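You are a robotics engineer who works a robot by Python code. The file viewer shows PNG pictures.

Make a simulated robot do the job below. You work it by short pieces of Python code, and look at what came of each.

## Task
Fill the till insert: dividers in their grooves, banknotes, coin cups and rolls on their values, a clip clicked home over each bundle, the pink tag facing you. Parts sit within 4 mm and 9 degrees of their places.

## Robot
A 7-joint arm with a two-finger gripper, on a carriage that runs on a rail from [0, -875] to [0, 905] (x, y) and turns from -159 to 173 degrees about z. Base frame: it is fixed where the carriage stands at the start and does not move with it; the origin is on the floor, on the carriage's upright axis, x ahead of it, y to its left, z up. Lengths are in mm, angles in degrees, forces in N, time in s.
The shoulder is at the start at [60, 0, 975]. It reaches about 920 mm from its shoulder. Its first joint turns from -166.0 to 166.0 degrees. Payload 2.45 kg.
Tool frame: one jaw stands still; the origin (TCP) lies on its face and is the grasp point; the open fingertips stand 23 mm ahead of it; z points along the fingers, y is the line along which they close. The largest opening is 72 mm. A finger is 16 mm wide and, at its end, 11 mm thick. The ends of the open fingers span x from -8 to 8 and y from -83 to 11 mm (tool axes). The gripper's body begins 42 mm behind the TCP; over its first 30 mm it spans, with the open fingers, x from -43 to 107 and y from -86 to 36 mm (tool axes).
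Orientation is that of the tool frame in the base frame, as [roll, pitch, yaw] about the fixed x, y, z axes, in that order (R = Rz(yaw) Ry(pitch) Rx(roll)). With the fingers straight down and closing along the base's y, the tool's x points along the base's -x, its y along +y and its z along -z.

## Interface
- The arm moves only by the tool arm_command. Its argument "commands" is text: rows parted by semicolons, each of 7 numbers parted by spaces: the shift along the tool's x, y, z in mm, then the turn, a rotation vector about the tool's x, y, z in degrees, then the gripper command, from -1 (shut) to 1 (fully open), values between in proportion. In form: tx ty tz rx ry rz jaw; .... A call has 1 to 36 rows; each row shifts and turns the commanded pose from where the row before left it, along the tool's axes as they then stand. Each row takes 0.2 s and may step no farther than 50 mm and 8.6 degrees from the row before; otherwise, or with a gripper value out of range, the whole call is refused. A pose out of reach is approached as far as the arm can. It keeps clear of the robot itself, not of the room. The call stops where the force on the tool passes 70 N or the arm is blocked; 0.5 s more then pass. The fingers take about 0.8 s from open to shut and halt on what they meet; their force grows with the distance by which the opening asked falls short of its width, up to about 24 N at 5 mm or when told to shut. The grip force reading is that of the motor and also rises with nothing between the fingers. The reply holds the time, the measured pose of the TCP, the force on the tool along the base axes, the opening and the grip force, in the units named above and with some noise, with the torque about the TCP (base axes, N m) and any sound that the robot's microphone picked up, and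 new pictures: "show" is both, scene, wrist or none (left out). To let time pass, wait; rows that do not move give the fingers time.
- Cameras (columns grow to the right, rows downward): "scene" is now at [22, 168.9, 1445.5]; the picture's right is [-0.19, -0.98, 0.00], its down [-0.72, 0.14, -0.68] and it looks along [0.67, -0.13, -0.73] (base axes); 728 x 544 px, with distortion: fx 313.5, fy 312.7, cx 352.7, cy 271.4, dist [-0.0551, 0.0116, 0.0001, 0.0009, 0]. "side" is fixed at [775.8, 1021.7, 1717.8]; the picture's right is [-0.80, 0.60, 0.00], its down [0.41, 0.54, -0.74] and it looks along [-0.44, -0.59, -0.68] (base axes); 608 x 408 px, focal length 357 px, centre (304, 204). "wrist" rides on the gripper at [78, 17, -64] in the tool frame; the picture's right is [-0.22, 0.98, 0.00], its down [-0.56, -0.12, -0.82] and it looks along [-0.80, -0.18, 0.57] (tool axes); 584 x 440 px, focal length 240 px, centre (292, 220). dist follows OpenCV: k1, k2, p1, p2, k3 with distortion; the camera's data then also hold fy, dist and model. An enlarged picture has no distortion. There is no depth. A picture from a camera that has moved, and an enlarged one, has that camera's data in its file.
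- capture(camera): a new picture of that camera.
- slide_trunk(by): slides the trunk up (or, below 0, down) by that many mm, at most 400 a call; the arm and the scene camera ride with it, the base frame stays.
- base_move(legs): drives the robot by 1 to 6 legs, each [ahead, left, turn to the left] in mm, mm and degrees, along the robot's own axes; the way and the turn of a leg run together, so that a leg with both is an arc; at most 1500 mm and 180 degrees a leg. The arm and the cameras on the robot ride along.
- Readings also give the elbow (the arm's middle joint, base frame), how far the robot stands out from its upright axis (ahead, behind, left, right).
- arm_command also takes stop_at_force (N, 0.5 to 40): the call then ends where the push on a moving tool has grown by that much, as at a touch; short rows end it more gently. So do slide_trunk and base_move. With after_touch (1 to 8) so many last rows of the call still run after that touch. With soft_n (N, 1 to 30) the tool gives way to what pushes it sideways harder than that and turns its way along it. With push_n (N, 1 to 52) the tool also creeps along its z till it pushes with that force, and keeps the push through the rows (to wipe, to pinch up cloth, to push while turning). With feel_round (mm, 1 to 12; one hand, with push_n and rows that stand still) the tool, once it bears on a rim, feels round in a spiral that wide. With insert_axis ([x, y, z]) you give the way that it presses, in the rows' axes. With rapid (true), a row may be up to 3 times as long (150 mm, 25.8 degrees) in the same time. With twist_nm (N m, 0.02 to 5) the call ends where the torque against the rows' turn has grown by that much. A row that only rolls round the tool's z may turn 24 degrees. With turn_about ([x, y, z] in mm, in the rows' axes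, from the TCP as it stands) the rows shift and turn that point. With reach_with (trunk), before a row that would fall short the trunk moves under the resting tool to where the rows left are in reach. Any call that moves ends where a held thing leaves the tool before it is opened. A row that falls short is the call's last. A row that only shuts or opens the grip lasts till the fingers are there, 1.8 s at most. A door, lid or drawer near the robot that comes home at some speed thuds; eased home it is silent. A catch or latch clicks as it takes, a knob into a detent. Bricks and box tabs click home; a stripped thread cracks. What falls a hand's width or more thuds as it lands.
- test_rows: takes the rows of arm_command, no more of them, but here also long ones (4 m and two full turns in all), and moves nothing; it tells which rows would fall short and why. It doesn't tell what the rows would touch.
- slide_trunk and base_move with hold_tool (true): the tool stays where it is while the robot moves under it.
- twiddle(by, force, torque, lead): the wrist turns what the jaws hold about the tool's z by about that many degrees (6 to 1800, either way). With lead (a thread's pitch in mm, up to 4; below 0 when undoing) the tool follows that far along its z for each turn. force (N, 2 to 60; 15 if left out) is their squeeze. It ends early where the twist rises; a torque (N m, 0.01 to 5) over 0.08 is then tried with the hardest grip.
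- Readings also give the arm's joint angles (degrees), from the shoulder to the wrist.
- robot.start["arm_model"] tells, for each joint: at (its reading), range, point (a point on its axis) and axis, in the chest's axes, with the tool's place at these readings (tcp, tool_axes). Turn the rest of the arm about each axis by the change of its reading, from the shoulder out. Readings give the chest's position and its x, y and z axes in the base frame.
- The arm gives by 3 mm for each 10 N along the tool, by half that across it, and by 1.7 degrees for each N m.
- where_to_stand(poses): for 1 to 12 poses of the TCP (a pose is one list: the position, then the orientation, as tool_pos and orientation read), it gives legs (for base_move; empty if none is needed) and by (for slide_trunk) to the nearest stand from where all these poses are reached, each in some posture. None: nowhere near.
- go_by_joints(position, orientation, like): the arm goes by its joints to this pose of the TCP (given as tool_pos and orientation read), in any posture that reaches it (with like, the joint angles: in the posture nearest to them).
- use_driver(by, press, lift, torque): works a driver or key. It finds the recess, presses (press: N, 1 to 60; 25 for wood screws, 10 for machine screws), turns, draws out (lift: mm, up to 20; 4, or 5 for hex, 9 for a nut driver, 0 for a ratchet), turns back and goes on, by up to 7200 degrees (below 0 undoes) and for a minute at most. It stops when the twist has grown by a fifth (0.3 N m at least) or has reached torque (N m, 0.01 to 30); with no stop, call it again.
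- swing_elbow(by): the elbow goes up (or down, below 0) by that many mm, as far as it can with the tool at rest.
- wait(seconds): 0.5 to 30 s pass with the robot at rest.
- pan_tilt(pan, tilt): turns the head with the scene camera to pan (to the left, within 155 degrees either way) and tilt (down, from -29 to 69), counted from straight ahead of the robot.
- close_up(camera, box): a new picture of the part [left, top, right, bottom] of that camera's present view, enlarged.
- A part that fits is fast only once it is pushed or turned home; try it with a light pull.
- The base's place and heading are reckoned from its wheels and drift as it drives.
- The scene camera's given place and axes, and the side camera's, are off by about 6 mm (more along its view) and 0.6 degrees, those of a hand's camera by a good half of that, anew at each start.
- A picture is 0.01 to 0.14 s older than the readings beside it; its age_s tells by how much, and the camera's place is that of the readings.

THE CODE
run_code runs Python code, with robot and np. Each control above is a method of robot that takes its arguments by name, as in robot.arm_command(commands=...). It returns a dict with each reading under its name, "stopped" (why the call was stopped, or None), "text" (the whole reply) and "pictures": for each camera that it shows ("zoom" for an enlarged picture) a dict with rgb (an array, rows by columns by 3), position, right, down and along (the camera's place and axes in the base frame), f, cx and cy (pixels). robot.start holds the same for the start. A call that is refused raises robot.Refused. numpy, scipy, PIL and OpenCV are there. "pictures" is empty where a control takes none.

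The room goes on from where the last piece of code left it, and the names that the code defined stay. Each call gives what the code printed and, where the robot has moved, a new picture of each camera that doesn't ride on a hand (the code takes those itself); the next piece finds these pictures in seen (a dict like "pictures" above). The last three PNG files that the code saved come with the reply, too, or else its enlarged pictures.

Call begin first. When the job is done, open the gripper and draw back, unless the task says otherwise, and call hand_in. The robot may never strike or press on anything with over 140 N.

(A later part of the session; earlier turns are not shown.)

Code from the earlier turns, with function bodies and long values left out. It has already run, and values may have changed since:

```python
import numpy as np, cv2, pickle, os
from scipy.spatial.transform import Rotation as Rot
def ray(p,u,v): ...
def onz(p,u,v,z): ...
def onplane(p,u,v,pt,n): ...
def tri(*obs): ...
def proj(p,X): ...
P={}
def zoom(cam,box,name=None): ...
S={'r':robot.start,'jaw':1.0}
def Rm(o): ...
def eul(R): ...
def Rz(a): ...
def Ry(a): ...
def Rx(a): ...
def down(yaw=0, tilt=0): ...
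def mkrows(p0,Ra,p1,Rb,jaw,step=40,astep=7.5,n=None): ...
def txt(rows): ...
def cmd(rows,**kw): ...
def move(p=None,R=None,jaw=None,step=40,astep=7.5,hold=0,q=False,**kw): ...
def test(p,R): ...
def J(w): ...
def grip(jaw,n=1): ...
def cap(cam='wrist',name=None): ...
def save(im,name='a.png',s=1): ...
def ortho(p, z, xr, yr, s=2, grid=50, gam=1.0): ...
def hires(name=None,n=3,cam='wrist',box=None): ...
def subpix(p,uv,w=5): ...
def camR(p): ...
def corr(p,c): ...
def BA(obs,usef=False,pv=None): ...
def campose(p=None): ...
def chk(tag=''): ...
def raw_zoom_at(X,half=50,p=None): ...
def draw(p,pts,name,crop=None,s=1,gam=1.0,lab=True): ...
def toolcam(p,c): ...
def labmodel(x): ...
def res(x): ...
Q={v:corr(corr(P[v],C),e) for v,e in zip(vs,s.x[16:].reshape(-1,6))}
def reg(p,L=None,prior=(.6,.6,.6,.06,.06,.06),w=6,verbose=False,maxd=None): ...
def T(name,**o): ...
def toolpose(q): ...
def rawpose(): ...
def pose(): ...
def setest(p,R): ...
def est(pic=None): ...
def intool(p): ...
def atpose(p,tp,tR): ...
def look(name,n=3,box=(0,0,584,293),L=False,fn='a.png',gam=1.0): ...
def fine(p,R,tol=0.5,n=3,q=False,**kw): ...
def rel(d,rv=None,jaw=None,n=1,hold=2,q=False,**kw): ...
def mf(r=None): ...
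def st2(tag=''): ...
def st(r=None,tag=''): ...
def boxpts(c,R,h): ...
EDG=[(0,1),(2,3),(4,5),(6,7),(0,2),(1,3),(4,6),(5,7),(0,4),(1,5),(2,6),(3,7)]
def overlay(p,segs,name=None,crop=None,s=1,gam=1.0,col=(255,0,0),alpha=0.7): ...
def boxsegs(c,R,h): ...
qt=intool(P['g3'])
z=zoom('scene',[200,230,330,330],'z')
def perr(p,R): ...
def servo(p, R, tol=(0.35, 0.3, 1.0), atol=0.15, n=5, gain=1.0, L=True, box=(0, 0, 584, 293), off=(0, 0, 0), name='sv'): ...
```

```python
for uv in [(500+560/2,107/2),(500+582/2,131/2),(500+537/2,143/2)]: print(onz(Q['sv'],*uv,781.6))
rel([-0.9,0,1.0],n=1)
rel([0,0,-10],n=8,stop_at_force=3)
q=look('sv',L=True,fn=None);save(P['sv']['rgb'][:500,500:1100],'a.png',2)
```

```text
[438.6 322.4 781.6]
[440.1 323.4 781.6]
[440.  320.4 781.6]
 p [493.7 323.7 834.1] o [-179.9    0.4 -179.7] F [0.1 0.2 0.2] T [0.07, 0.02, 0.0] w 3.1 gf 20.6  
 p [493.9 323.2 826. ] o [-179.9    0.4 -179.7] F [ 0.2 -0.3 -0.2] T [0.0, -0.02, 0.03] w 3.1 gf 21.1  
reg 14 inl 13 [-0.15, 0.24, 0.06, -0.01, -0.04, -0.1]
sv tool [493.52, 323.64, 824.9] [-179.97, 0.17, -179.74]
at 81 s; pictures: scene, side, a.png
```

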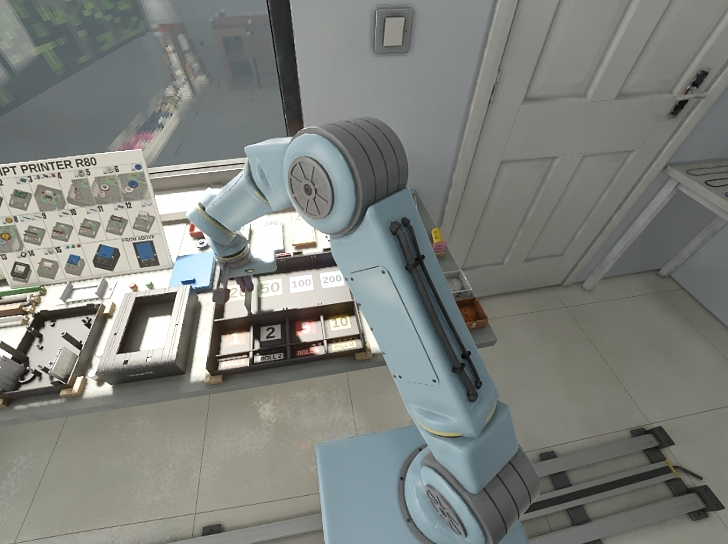

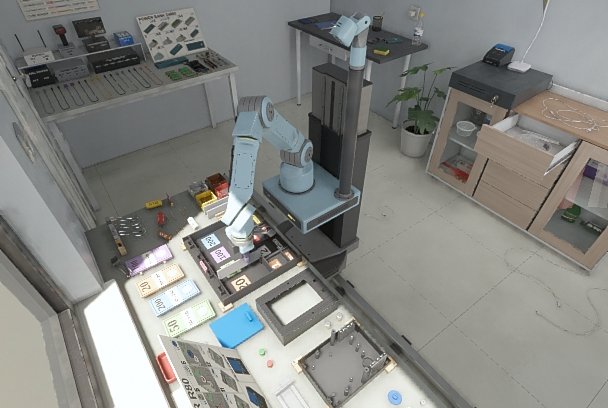

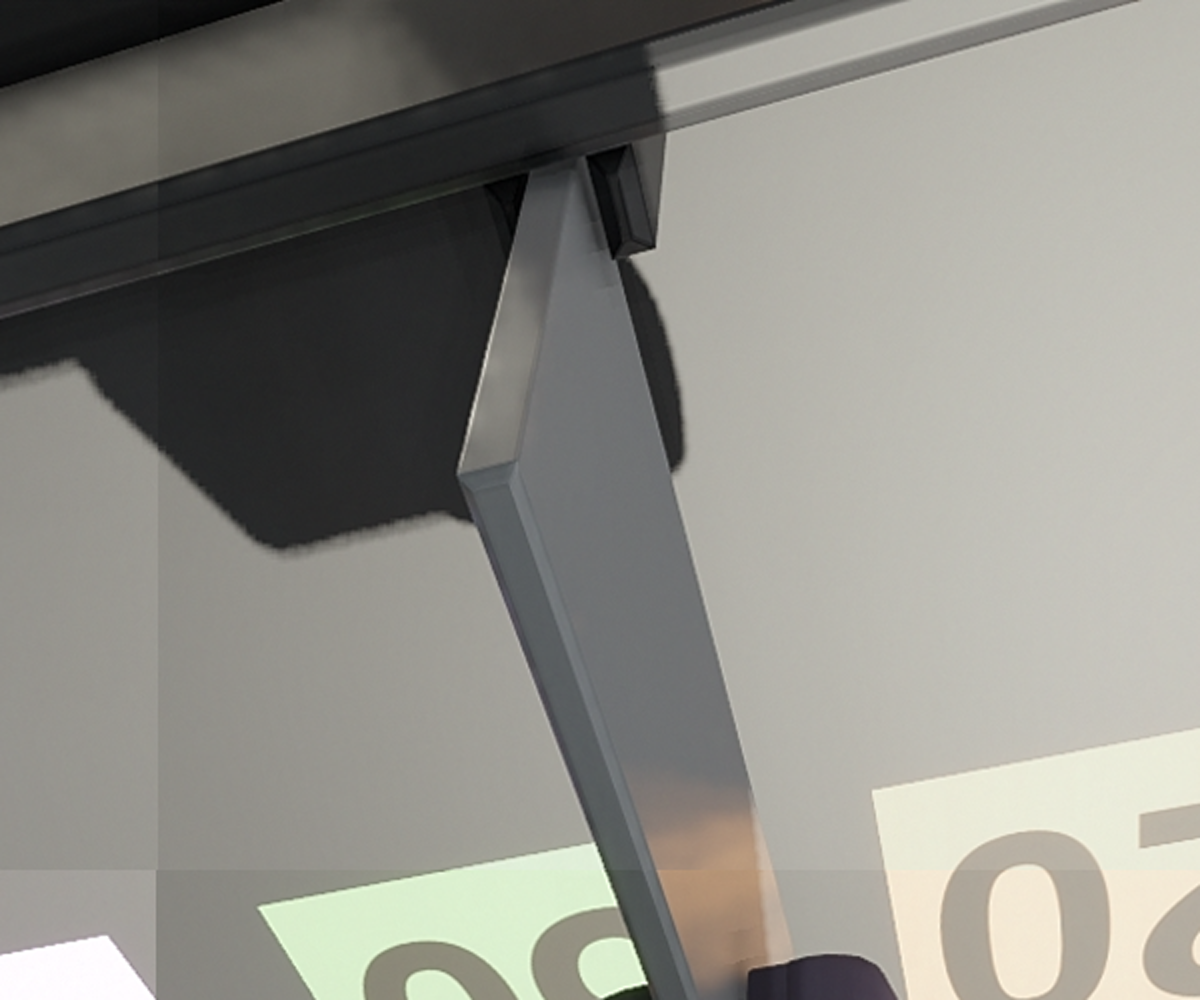

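```python
def st2(tag=''):
    r=S['r'];p,R=pose()
    ex=[l for l in r['text'].split('\n') if l.strip() and not any(l.startswith(k) for k in ['time_s','tool_pos','orientation','contact_force','ft_torque','gripper_','joint','elbow','trunk travel','robot x','stands out','chest ','head pan','mean force','stopped'])]
    print(tag,'p',p,'o',np.array(r['orientation']),'F',mf(),'T',r['ft_torque'],'w',r['gripper_width'],'gf',r['gripper_force'],(r['stopped'] or '')[:70],ex or '')
rel([0,0,-33],n=14,stop_at_force=6)
q=look('sv',L=True,fn=None)
```

```text
p [494.1 323.8 798. ] o [-179.9    0.  -179.7] F [-0.5 -0.4  0.4] T [-0.03, -0.03, -0.01] w 3.1 gf 20.6 stopped in row 14: the force on the tool changed by as much as was ask 
reg 15 inl 12 [0.52, -1.0, 0.23, 0.02, 0.02, -0.07]
sv tool [493.74, 323.44, 796.95] [-179.98, -0.07, -179.73]
at 84 s; pictures: scene, side, 281_zoom.png, 282_zoom.png, 283_zoom.png
```

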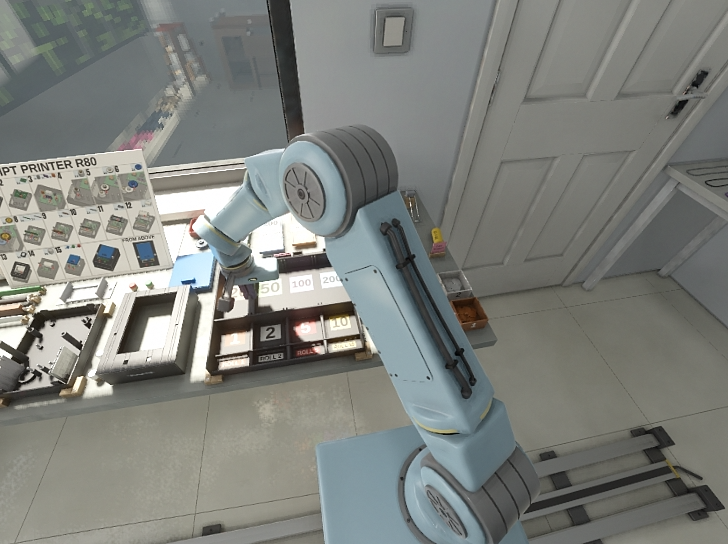

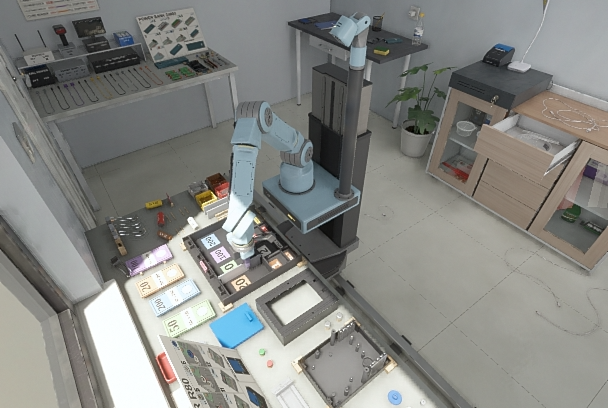

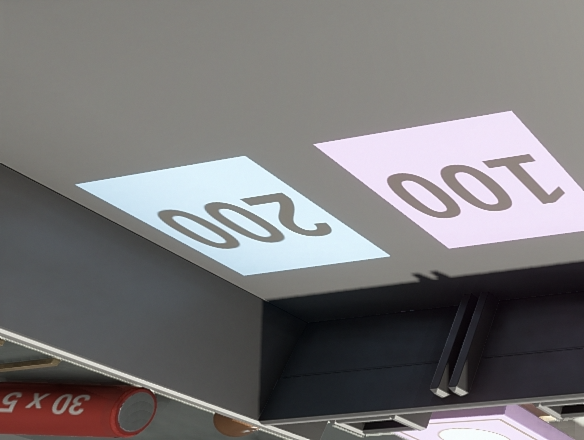

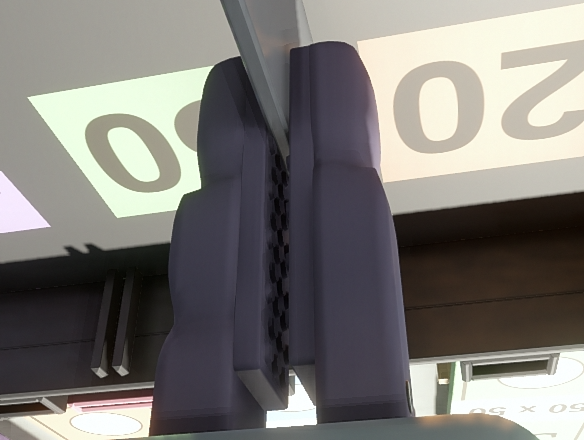

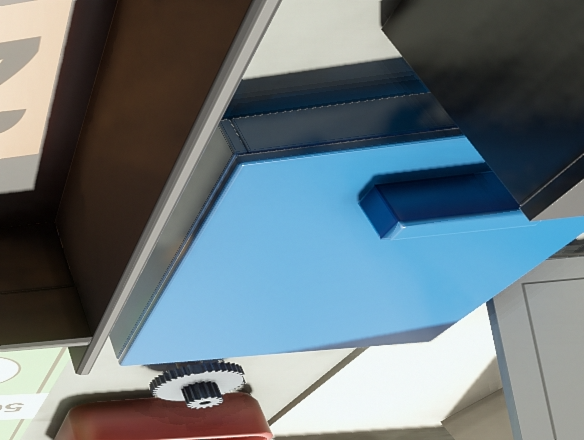

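```python
grip(J(14))
rel([0,3,0],q=True);rel([0,0,60],n=3)
move([480,270,870],down(0,0),hold=2,q=True)
q=look('e1',L=True,fn=None);save(P['e1']['rgb'][:880],'a.png',0.6)
print(np.round(onz(q,*proj(q,[595,322.2,790]),790)))
overlay(q,boxsegs([517,322.2,767.6],np.eye(3),[77.4,1.5,22.4]),'a.png',[700,0,1400,800],1,0.8)
move([390.5,21,870],down(0,0),q=True)
move([390.5,21,825],down(0,0),hold=2,q=True)
q=look('sv',L=True,fn=None)
move([390.5,20.5,789],down(0,0),step=12,hold=2,stop_at_force=6)
q=look('h2',L=True,fn=None)
overlay(q,boxsegs([413.2,15.9-0.3,760.5],Rx(-2),[77.4,1.5,22.4]),'b.png',[500,0,1100,700],1.5,0.7)
```

```text
p [494.  323.9 798. ] o [-179.9    0.  -179.7] F [-0.6  0.4  0.1] T [0.02, -0.01, 0.01] w 13.9 gf 0.1  
 p [493.9 326.9 856.3] o [-179.9    0.  -179.7] F [-0.1 -0.   0.2] T [-0.01, -0.01, 0.0] w 13.9 gf 0.3  
reg 17 inl 13 [-0.06, 0.04, -0.36, -0.0, -0.06, -0.04]
e1 tool [476.89, 269.69, 869.36] [179.88, 0.04, 179.75]
[595. 322. 790.]
reg 9 inl 9 [-1.11, -1.5, 0.09, 0.0, 0.04, -0.02]
sv tool [389.29, 19.77, 824.7] [-179.9, 0.11, -179.79]
 p [391.7  21.6 790.2] o [180.   -0.2 179.7] F [-0.5 -0.3  0.2] T [0.02, -0.02, 0.01] w 13.9 gf 0.2  
reg 8 inl 8 [-0.77, -0.46, 0.41, -0.01, 0.02, -0.02]
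h2 tool [390.96, 21.31, 788.88] [-179.98, -0.38, 179.63]
at 92 s; pictures: scene, side, a.png, b.png
```

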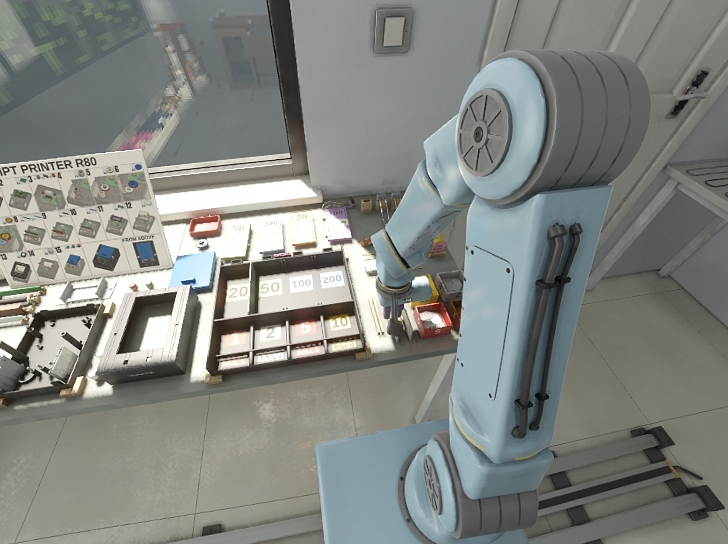

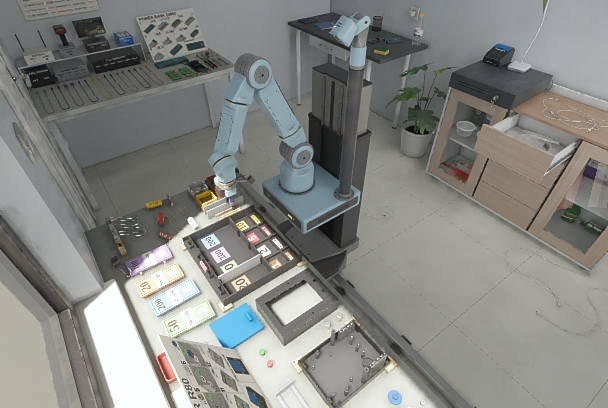

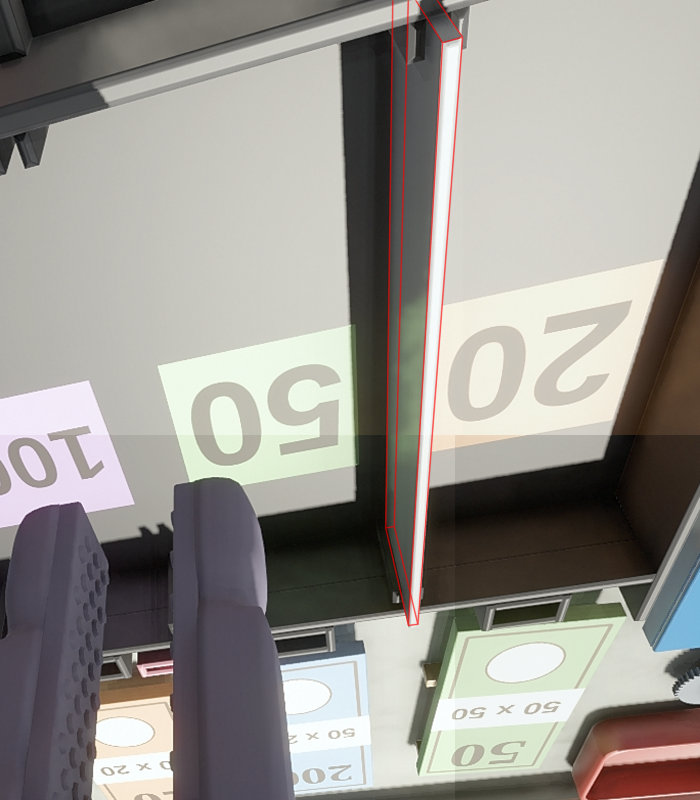

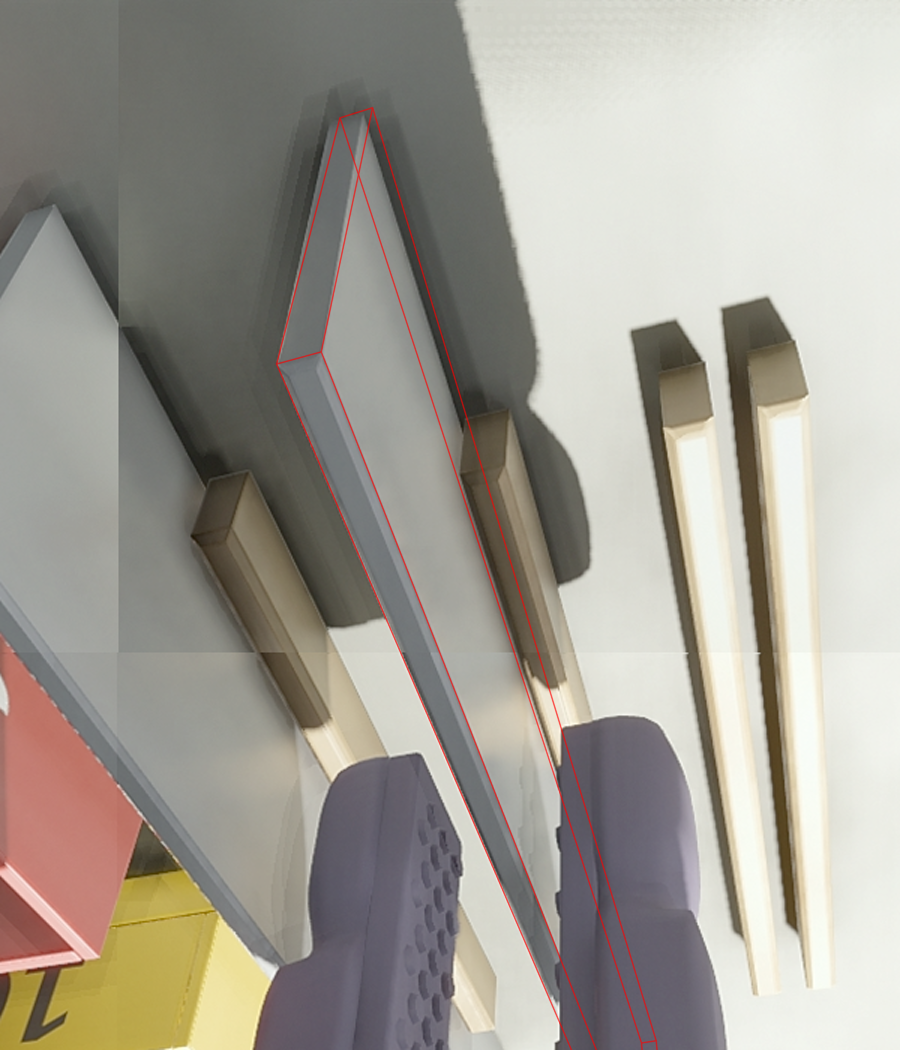

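```python
def edgefit(q,segs,x0,build,half=5,npts=24):
    pass
rel([-0.3,-4.6,0],rv=[0,-0.2,0.2],n=2)
grip(-1);grip(-1,2)
rel([0,0,66],n=7)
q=look('h3',L=True,fn=None);qt=intool(P['h3'])
overlay(qt,boxsegs([54.3-77.2,-1.25,28.6],np.eye(3),[77.2,1.45,22.4]),'a.png',[680,30,980,600],2,0.7)
```

```text
p [392.4  17.4 788.3] o [-179.9    0.   179.9] F [-0.1  0.4 -0.2] T [0.02, 0.02, -0.01] w 13.9 gf 0.0  
 p [392.4  17.1 788.3] o [-179.9    0.   179.9] F [-0.2 -0.9 -0.5] T [-0.08, 0.04, 0.0] w 3.1 gf 20.8  
 p [392.4  17.  788.3] o [-179.8    0.   179.9] F [-0.1 -1.2  0.1] T [-0.07, -0.01, 0.02] w 2.8 gf 20.9  
 p [392.4  17.8 854.6] o [-179.9    0.   179.9] F [-0.4  0.3 -0.1] T [0.02, -0.04, 0.04] w 2.8 gf 21.0  
reg 12 inl 11 [-1.81, 0.56, -0.27, -0.05, 0.04, 0.02]
h3 tool [392.56, 16.7, 854.98] [-179.97, -0.04, -179.99]
at 96 s; pictures: scene, side, a.png
```

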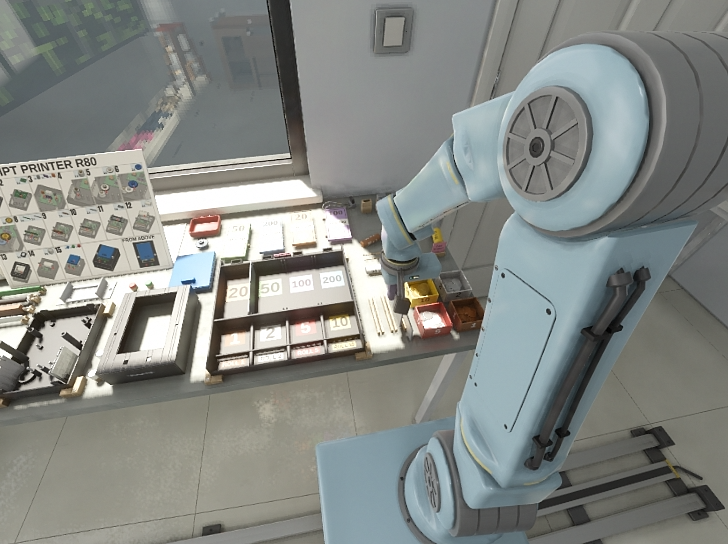

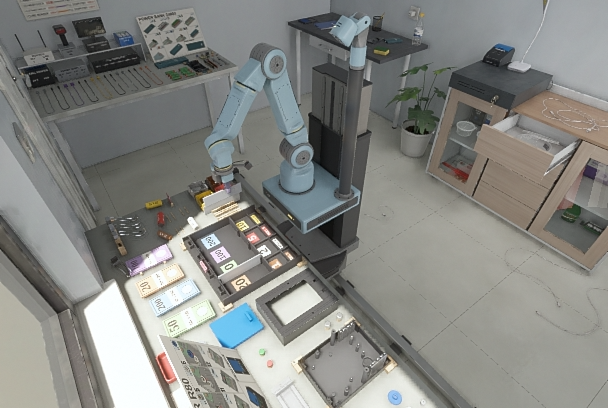

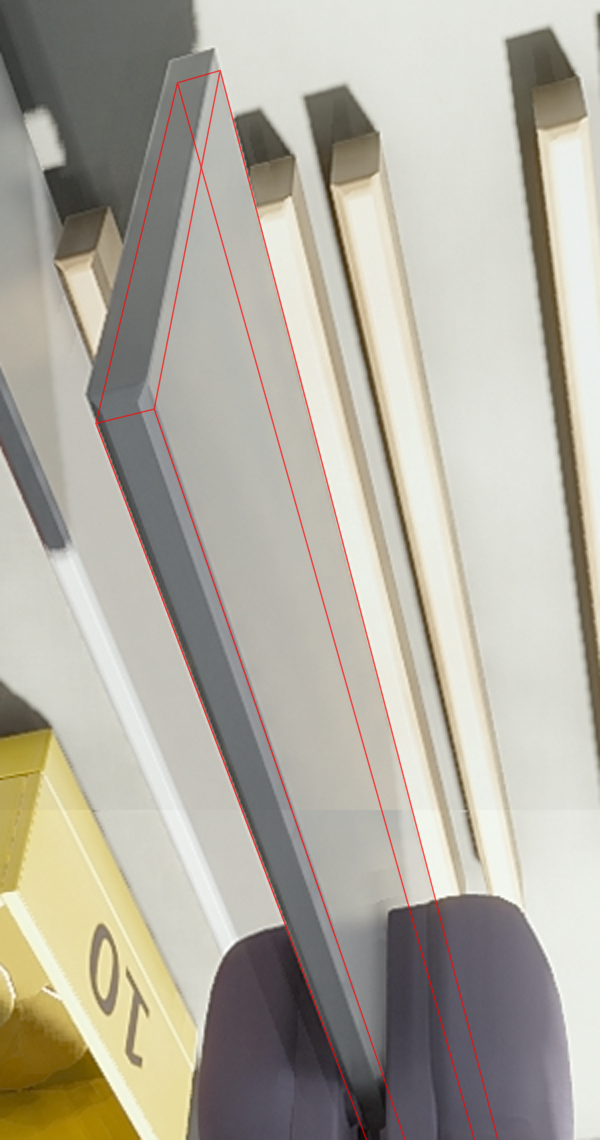

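```python
def put_div(yg,xe):
    move([439.35+xe,yg+1.3,858],down(0.15,0),step=30,q=True)
    move([439.35+xe,yg+1.3,842],down(0.15,0),step=10,hold=2,q=True)
    look('sv',L=True,fn=None)
    servo([439.35+xe,yg+1.3,835.5],down(0.15,0),off=(0,0,51),gain=0.8)
    r=rel([0,0,-11],n=9,stop_at_force=3)
    look('sv',L=True,fn=None);save(P['sv']['rgb'][:400,600:1000],'a.png',1.5)
    return r
Xb=onz(qt,680+215/2,30+48/2,51);print(Xb,onz(qt,680+148/2,30+383/2,6.2))
put_div(245.0,Xb[0]);
```

```text
[55.5  0.2 51. ] [55.4  0.3  6.2]
reg 12 inl 10 [0.76, -0.73, 0.9, -0.02, -0.02, -0.11]
sv tool [495.65, 244.5, 841.38] [-179.92, -0.1, -179.4]
reg 14 inl 11 [-0.11, 0.07, 0.25, -0.01, -0.02, -0.09]
sv tool [494.38, 246.48, 835.47] [-179.91, -0.13, -179.97]
reg 14 inl 10 [-0.17, 0.13, 0.1, 0.0, -0.0, -0.08]
sv tool [494.4, 246.49, 835.6] [-179.93, -0.12, -179.96]
reg 14 inl 10 [-0.12, 0.18, 0.18, -0.0, -0.01, -0.08]
sv tool [494.39, 246.5, 835.61] [-179.93, -0.12, -179.96]
reg 11 inl 9 [0.46, -1.22, 1.84, 0.0, -0.0, -0.2]
sv tool [495.36, 246.27, 835.38] [-179.89, -0.15, -179.91]
reg 10 inl 7 [0.49, -1.15, 1.8, 0.01, -0.01, -0.19]
sv tool [495.37, 246.29, 835.45] [-179.9, -0.15, -179.92]
servo err [0.42, -0.1, -0.05] [-0.11, 0.15, -0.07] F [ 0.1  0.  -0.3]
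 p [495.6 246.6 825.3] o [-179.9    0.  -180. ] F [-0.3 -0.1 -0.3] T [0.03, 0.0, 0.0] w 2.8 gf 21.2  
reg 12 inl 9 [0.6, -0.51, 1.72, -0.0, 0.01, -0.14]
sv tool [495.41, 246.58, 824.98] [-179.9, -0.11, -179.97]
at 106 s; pictures: scene, side, a.png
```

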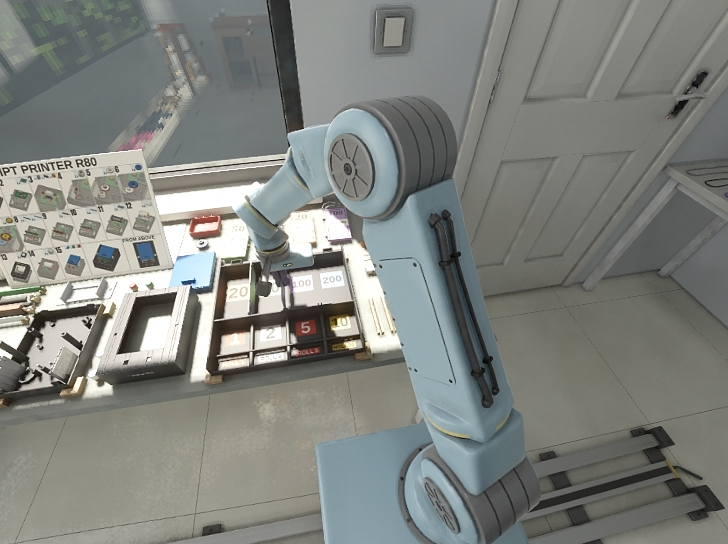

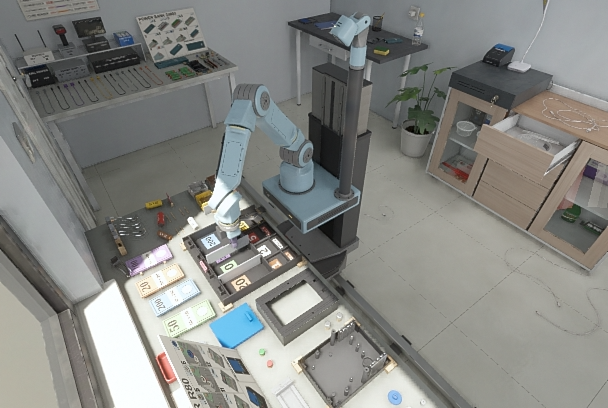

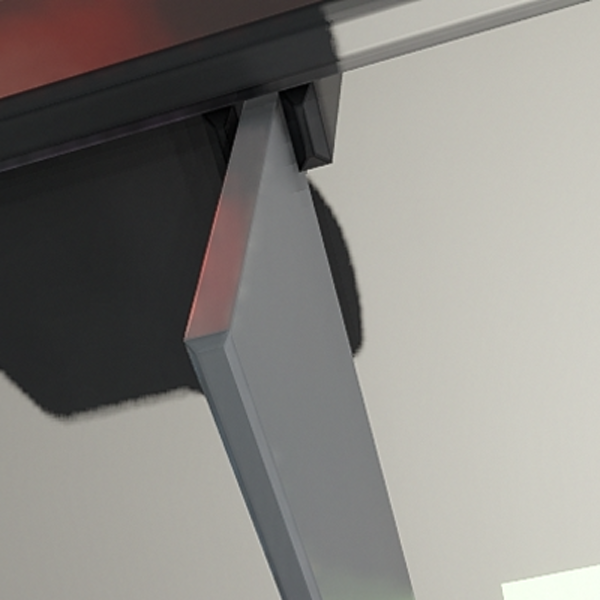

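```python
rel([0,0,-33],n=14,stop_at_force=6)
assert pose()[0][2]<800
grip(J(13))
rel([0,3,0],q=True);rel([0,0,66],n=3,q=True)
move([390.5,-9.5,868],down(0,0),q=True)
move([390.5,-9.5,825],down(0,0),hold=2,q=True)
q=look('sv',L=True,fn=None)
move([390.5,-9.5,789],down(0,0),step=12,hold=2,stop_at_force=6)
q=look('h2',L=True,fn=None)
overlay(q,boxsegs([413.2,-14.5,760.5],Rx(-2.5),[77.4,1.5,22.4]),'b.png',[500,0,1100,700],1.2,0.7);
```

```text
p [494.9 246.1 796.9] o [-179.9    0.  -180. ] F [0.1 1.1 0.1] T [0.01, -0.02, 0.0] w 2.8 gf 21.1 stopped in row 13: the force on the tool changed by as much as was ask 
 p [494.9 246.2 796.9] o [-179.9    0.  -180. ] F [0.1 0.  0.3] T [0.02, 0.01, 0.0] w 12.7 gf 0.0  
reg 6 inl 5 [-0.33, -0.61, -0.39, 0.0, -0.0, -0.01]
sv tool [388.9, -10.6, 823.43] [-179.93, -0.08, -179.96]
 p [390.2  -8.6 789.5] o [-179.9    0.  -179.9] F [0.2 0.1 0.1] T [0.0, 0.02, -0.02] w 12.7 gf 0.1  
reg 4 inl 4 [-1.5, -0.62, 0.58, 0.02, -0.04, -0.01]
h2 tool [389.56, -9.21, 788.89] [179.97, -0.05, -179.96]
at 117 s; pictures: scene, side, b.png
```

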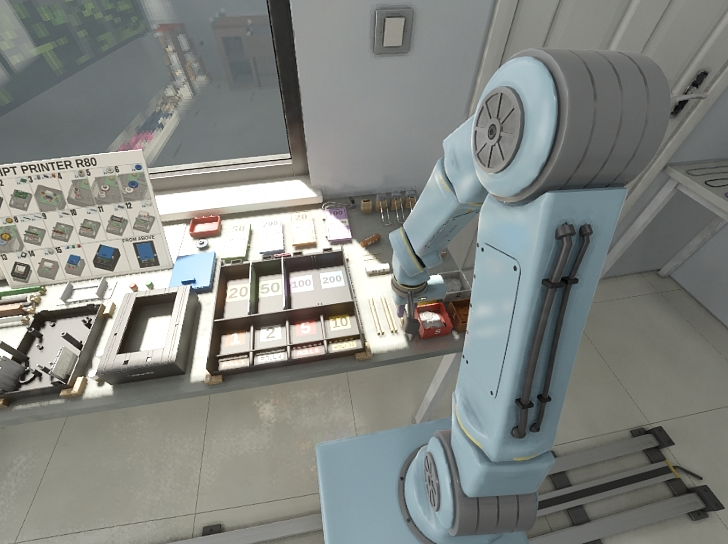

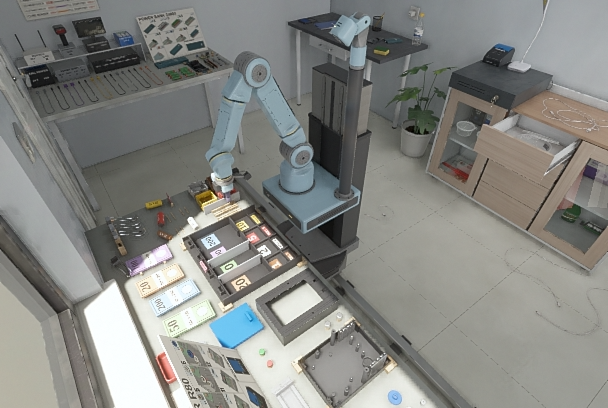

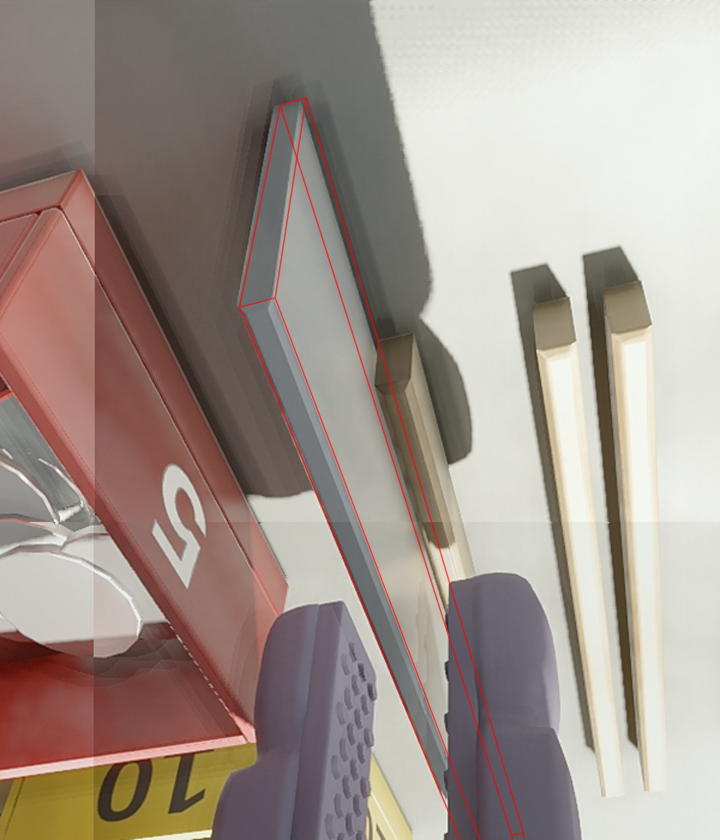

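```python
rel([0.5,-4.5,0],n=2)
grip(-1);grip(-1,2)
rel([0,0,66],n=7)
q=look('h3',L=True,fn=None);qt=intool(P['h3'])
overlay(qt,boxsegs([54.3-77.2,-1.25,28.6],np.eye(3),[77.2,1.45,22.4]),'a.png',[680,30,980,600],2,0.7);
```

```text
p [390.3 -13.6 789.2] o [-179.9    0.  -180. ] F [-0.4 -0.1  0.4] T [-0.03, 0.02, 0.05] w 12.7 gf 0.0  
 p [390.3 -13.9 789.3] o [ 179.5    0.1 -179.9] F [ 0.3 -0.1  0. ] T [-0.04, 0.04, 0.02] w 2.7 gf 21.4  
 p [390.3 -13.9 789.3] o [179.5   0.1 180. ] F [ 0.2 -0.7 -0.1] T [-0.07, 0.02, 0.01] w 2.7 gf 21.1  
 p [390.9 -12.6 853.1] o [179.5   0.1 180. ] F [-0.3  0.  -0.1] T [-0.01, 0.02, 0.0] w 2.7 gf 20.9  
reg 7 inl 2 [-0.41, 0.09, 0.44, 0.01, -0.02, -0.02]
h3 tool [389.52, -13.03, 854.63] [179.47, -0.09, -179.94]
at 121 s; pictures: scene, side, a.png
```

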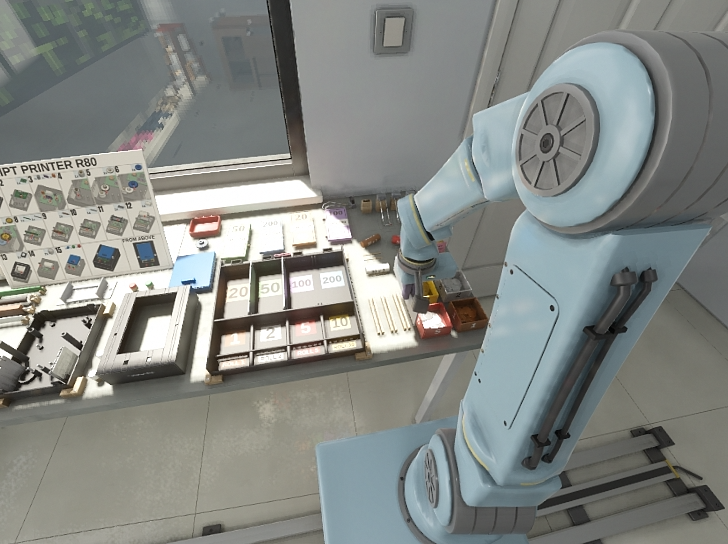

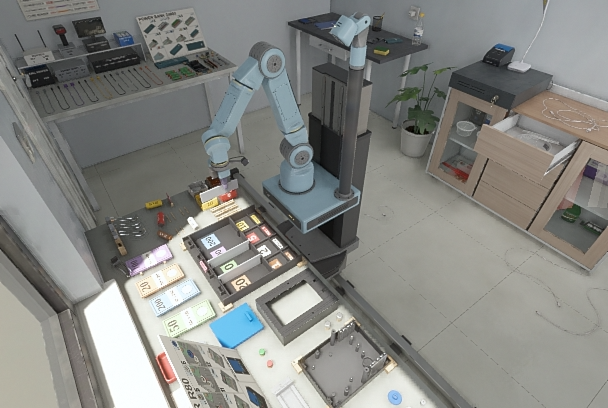

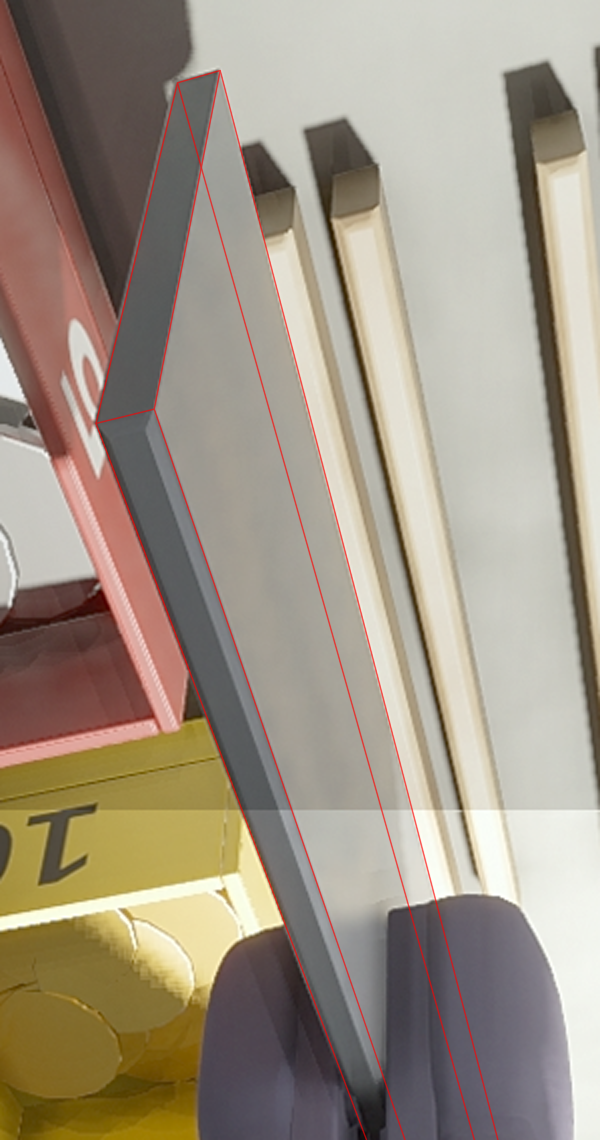

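```python
r=put_div(167.8,54.5)
if not r['stopped']:
    rel([0,0,-33],n=14,stop_at_force=6)
```

```text
reg 8 inl 4 [0.22, 0.59, -0.48, 0.0, 0.03, -0.0]
sv tool [490.86, 169.44, 839.81] [-179.55, -0.06, -179.56]
reg 8 inl 5 [-0.26, -0.64, -1.27, 0.01, -0.05, 0.0]
sv tool [493.61, 169.93, 837.04] [179.95, -0.03, 179.94]
reg 7 inl 5 [0.78, -0.97, 0.39, 0.02, 0.0, 0.02]
sv tool [495.2, 167.99, 834.34] [179.97, 0.05, 179.96]
reg 8 inl 4 [-0.99, 0.54, -0.85, 0.01, -0.02, 0.13]
sv tool [493.68, 169.57, 836.34] [179.87, 0.04, -179.54]
reg 8 inl 4 [0.04, 0.76, -1.35, 0.0, 0.01, -0.01]
sv tool [493.84, 169.69, 835.25] [179.9, -0.08, 179.93]
reg 7 inl 4 [-1.16, 0.26, -1.33, 0.01, -0.01, -0.02]
sv tool [493.66, 168.63, 835.17] [179.9, -0.05, 179.96]
servo err [-0.24, -0.37, -0.33] [0.1, 0.05, -0.19] F [-0.  -0.2 -0.2]
 p [495.  168.5 823.5] o [-180.     0.   179.9] F [-1.  -0.1  0.1] T [-0.01, 0.01, -0.01] w 2.7 gf 20.6  
reg 8 inl 4 [-0.27, -0.11, -0.55, 0.05, 0.0, -0.02]
sv tool [493.8, 168.96, 824.54] [179.88, -0.03, 179.98]
 p [494.3 168.7 796.7] o [-180.     0.   179.9] F [ 0.3  0.2 -0.1] T [-0.01, 0.0, -0.02] w 2.7 gf 20.5 stopped in row 14: the force on the tool changed by as much as was ask
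at 134 s; pictures: scene, side, a.png
```

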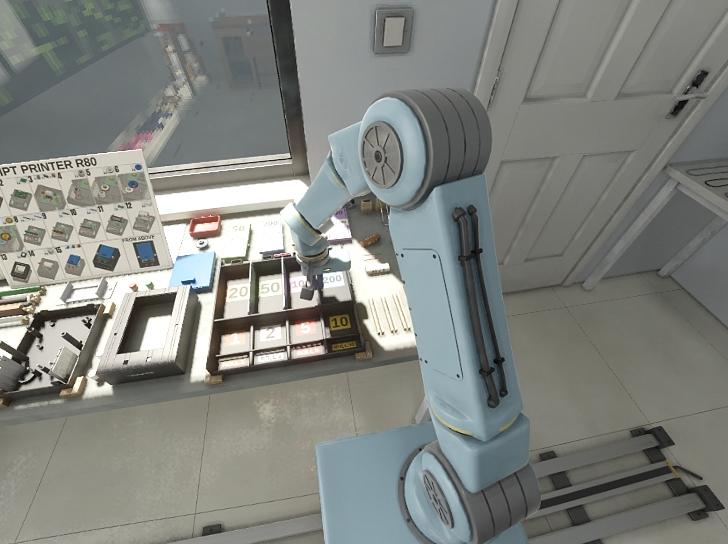

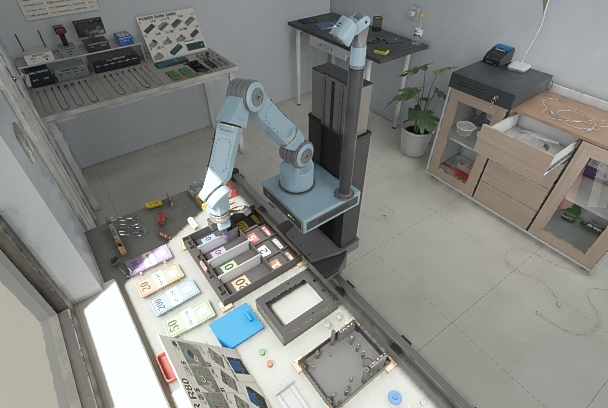

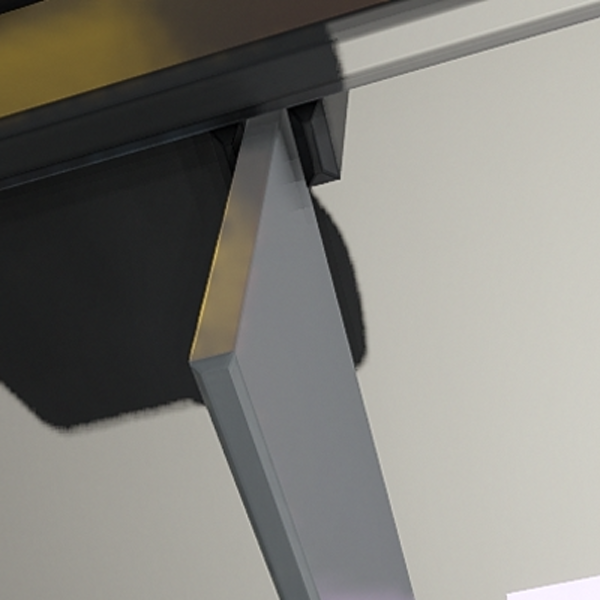

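```python
grip(J(13))
rel([0,3,0],q=True);rel([0,0,70],n=3,q=True)
move([480,215,890],down(0,5),jaw=1,hold=2,q=True)
q=look('e2',L=True,fn=None)
overlay(q,sum([boxsegs([517,y,767.6],np.eye(3),[77.4,1.5,22.4]) for y in (167.8,245,322.2)],[]),'a.png',[400,0,1600,800],0.8,0.8,alpha=0.5)
move([630,300,880],down(0,0),hold=2,q=True)
q=look('n0',fn='b.png')
move([640,170,880],down(0,0),hold=2,q=True)
q=look('n1',fn='c.png')
```

```text
p [494.3 169.1 796.7] o [-180.     0.   179.9] F [0.1 0.7 0.4] T [0.01, -0.04, -0.01] w 13.0 gf 0.0  
reg 15 inl 10 [-0.04, -0.07, 0.58, -0.02, -0.06, -0.12]
e2 tool [478.38, 212.76, 889.25] [-179.88, -5.01, -179.74]
n0 tool [630.67, 300.86, 881.32] [179.75, -0.13, -179.91]
n1 tool [638.66, 168.26, 879.74] [-179.96, 0.03, -179.84]
at 141 s; pictures: scene, side, a.png, b.png, c.png
```

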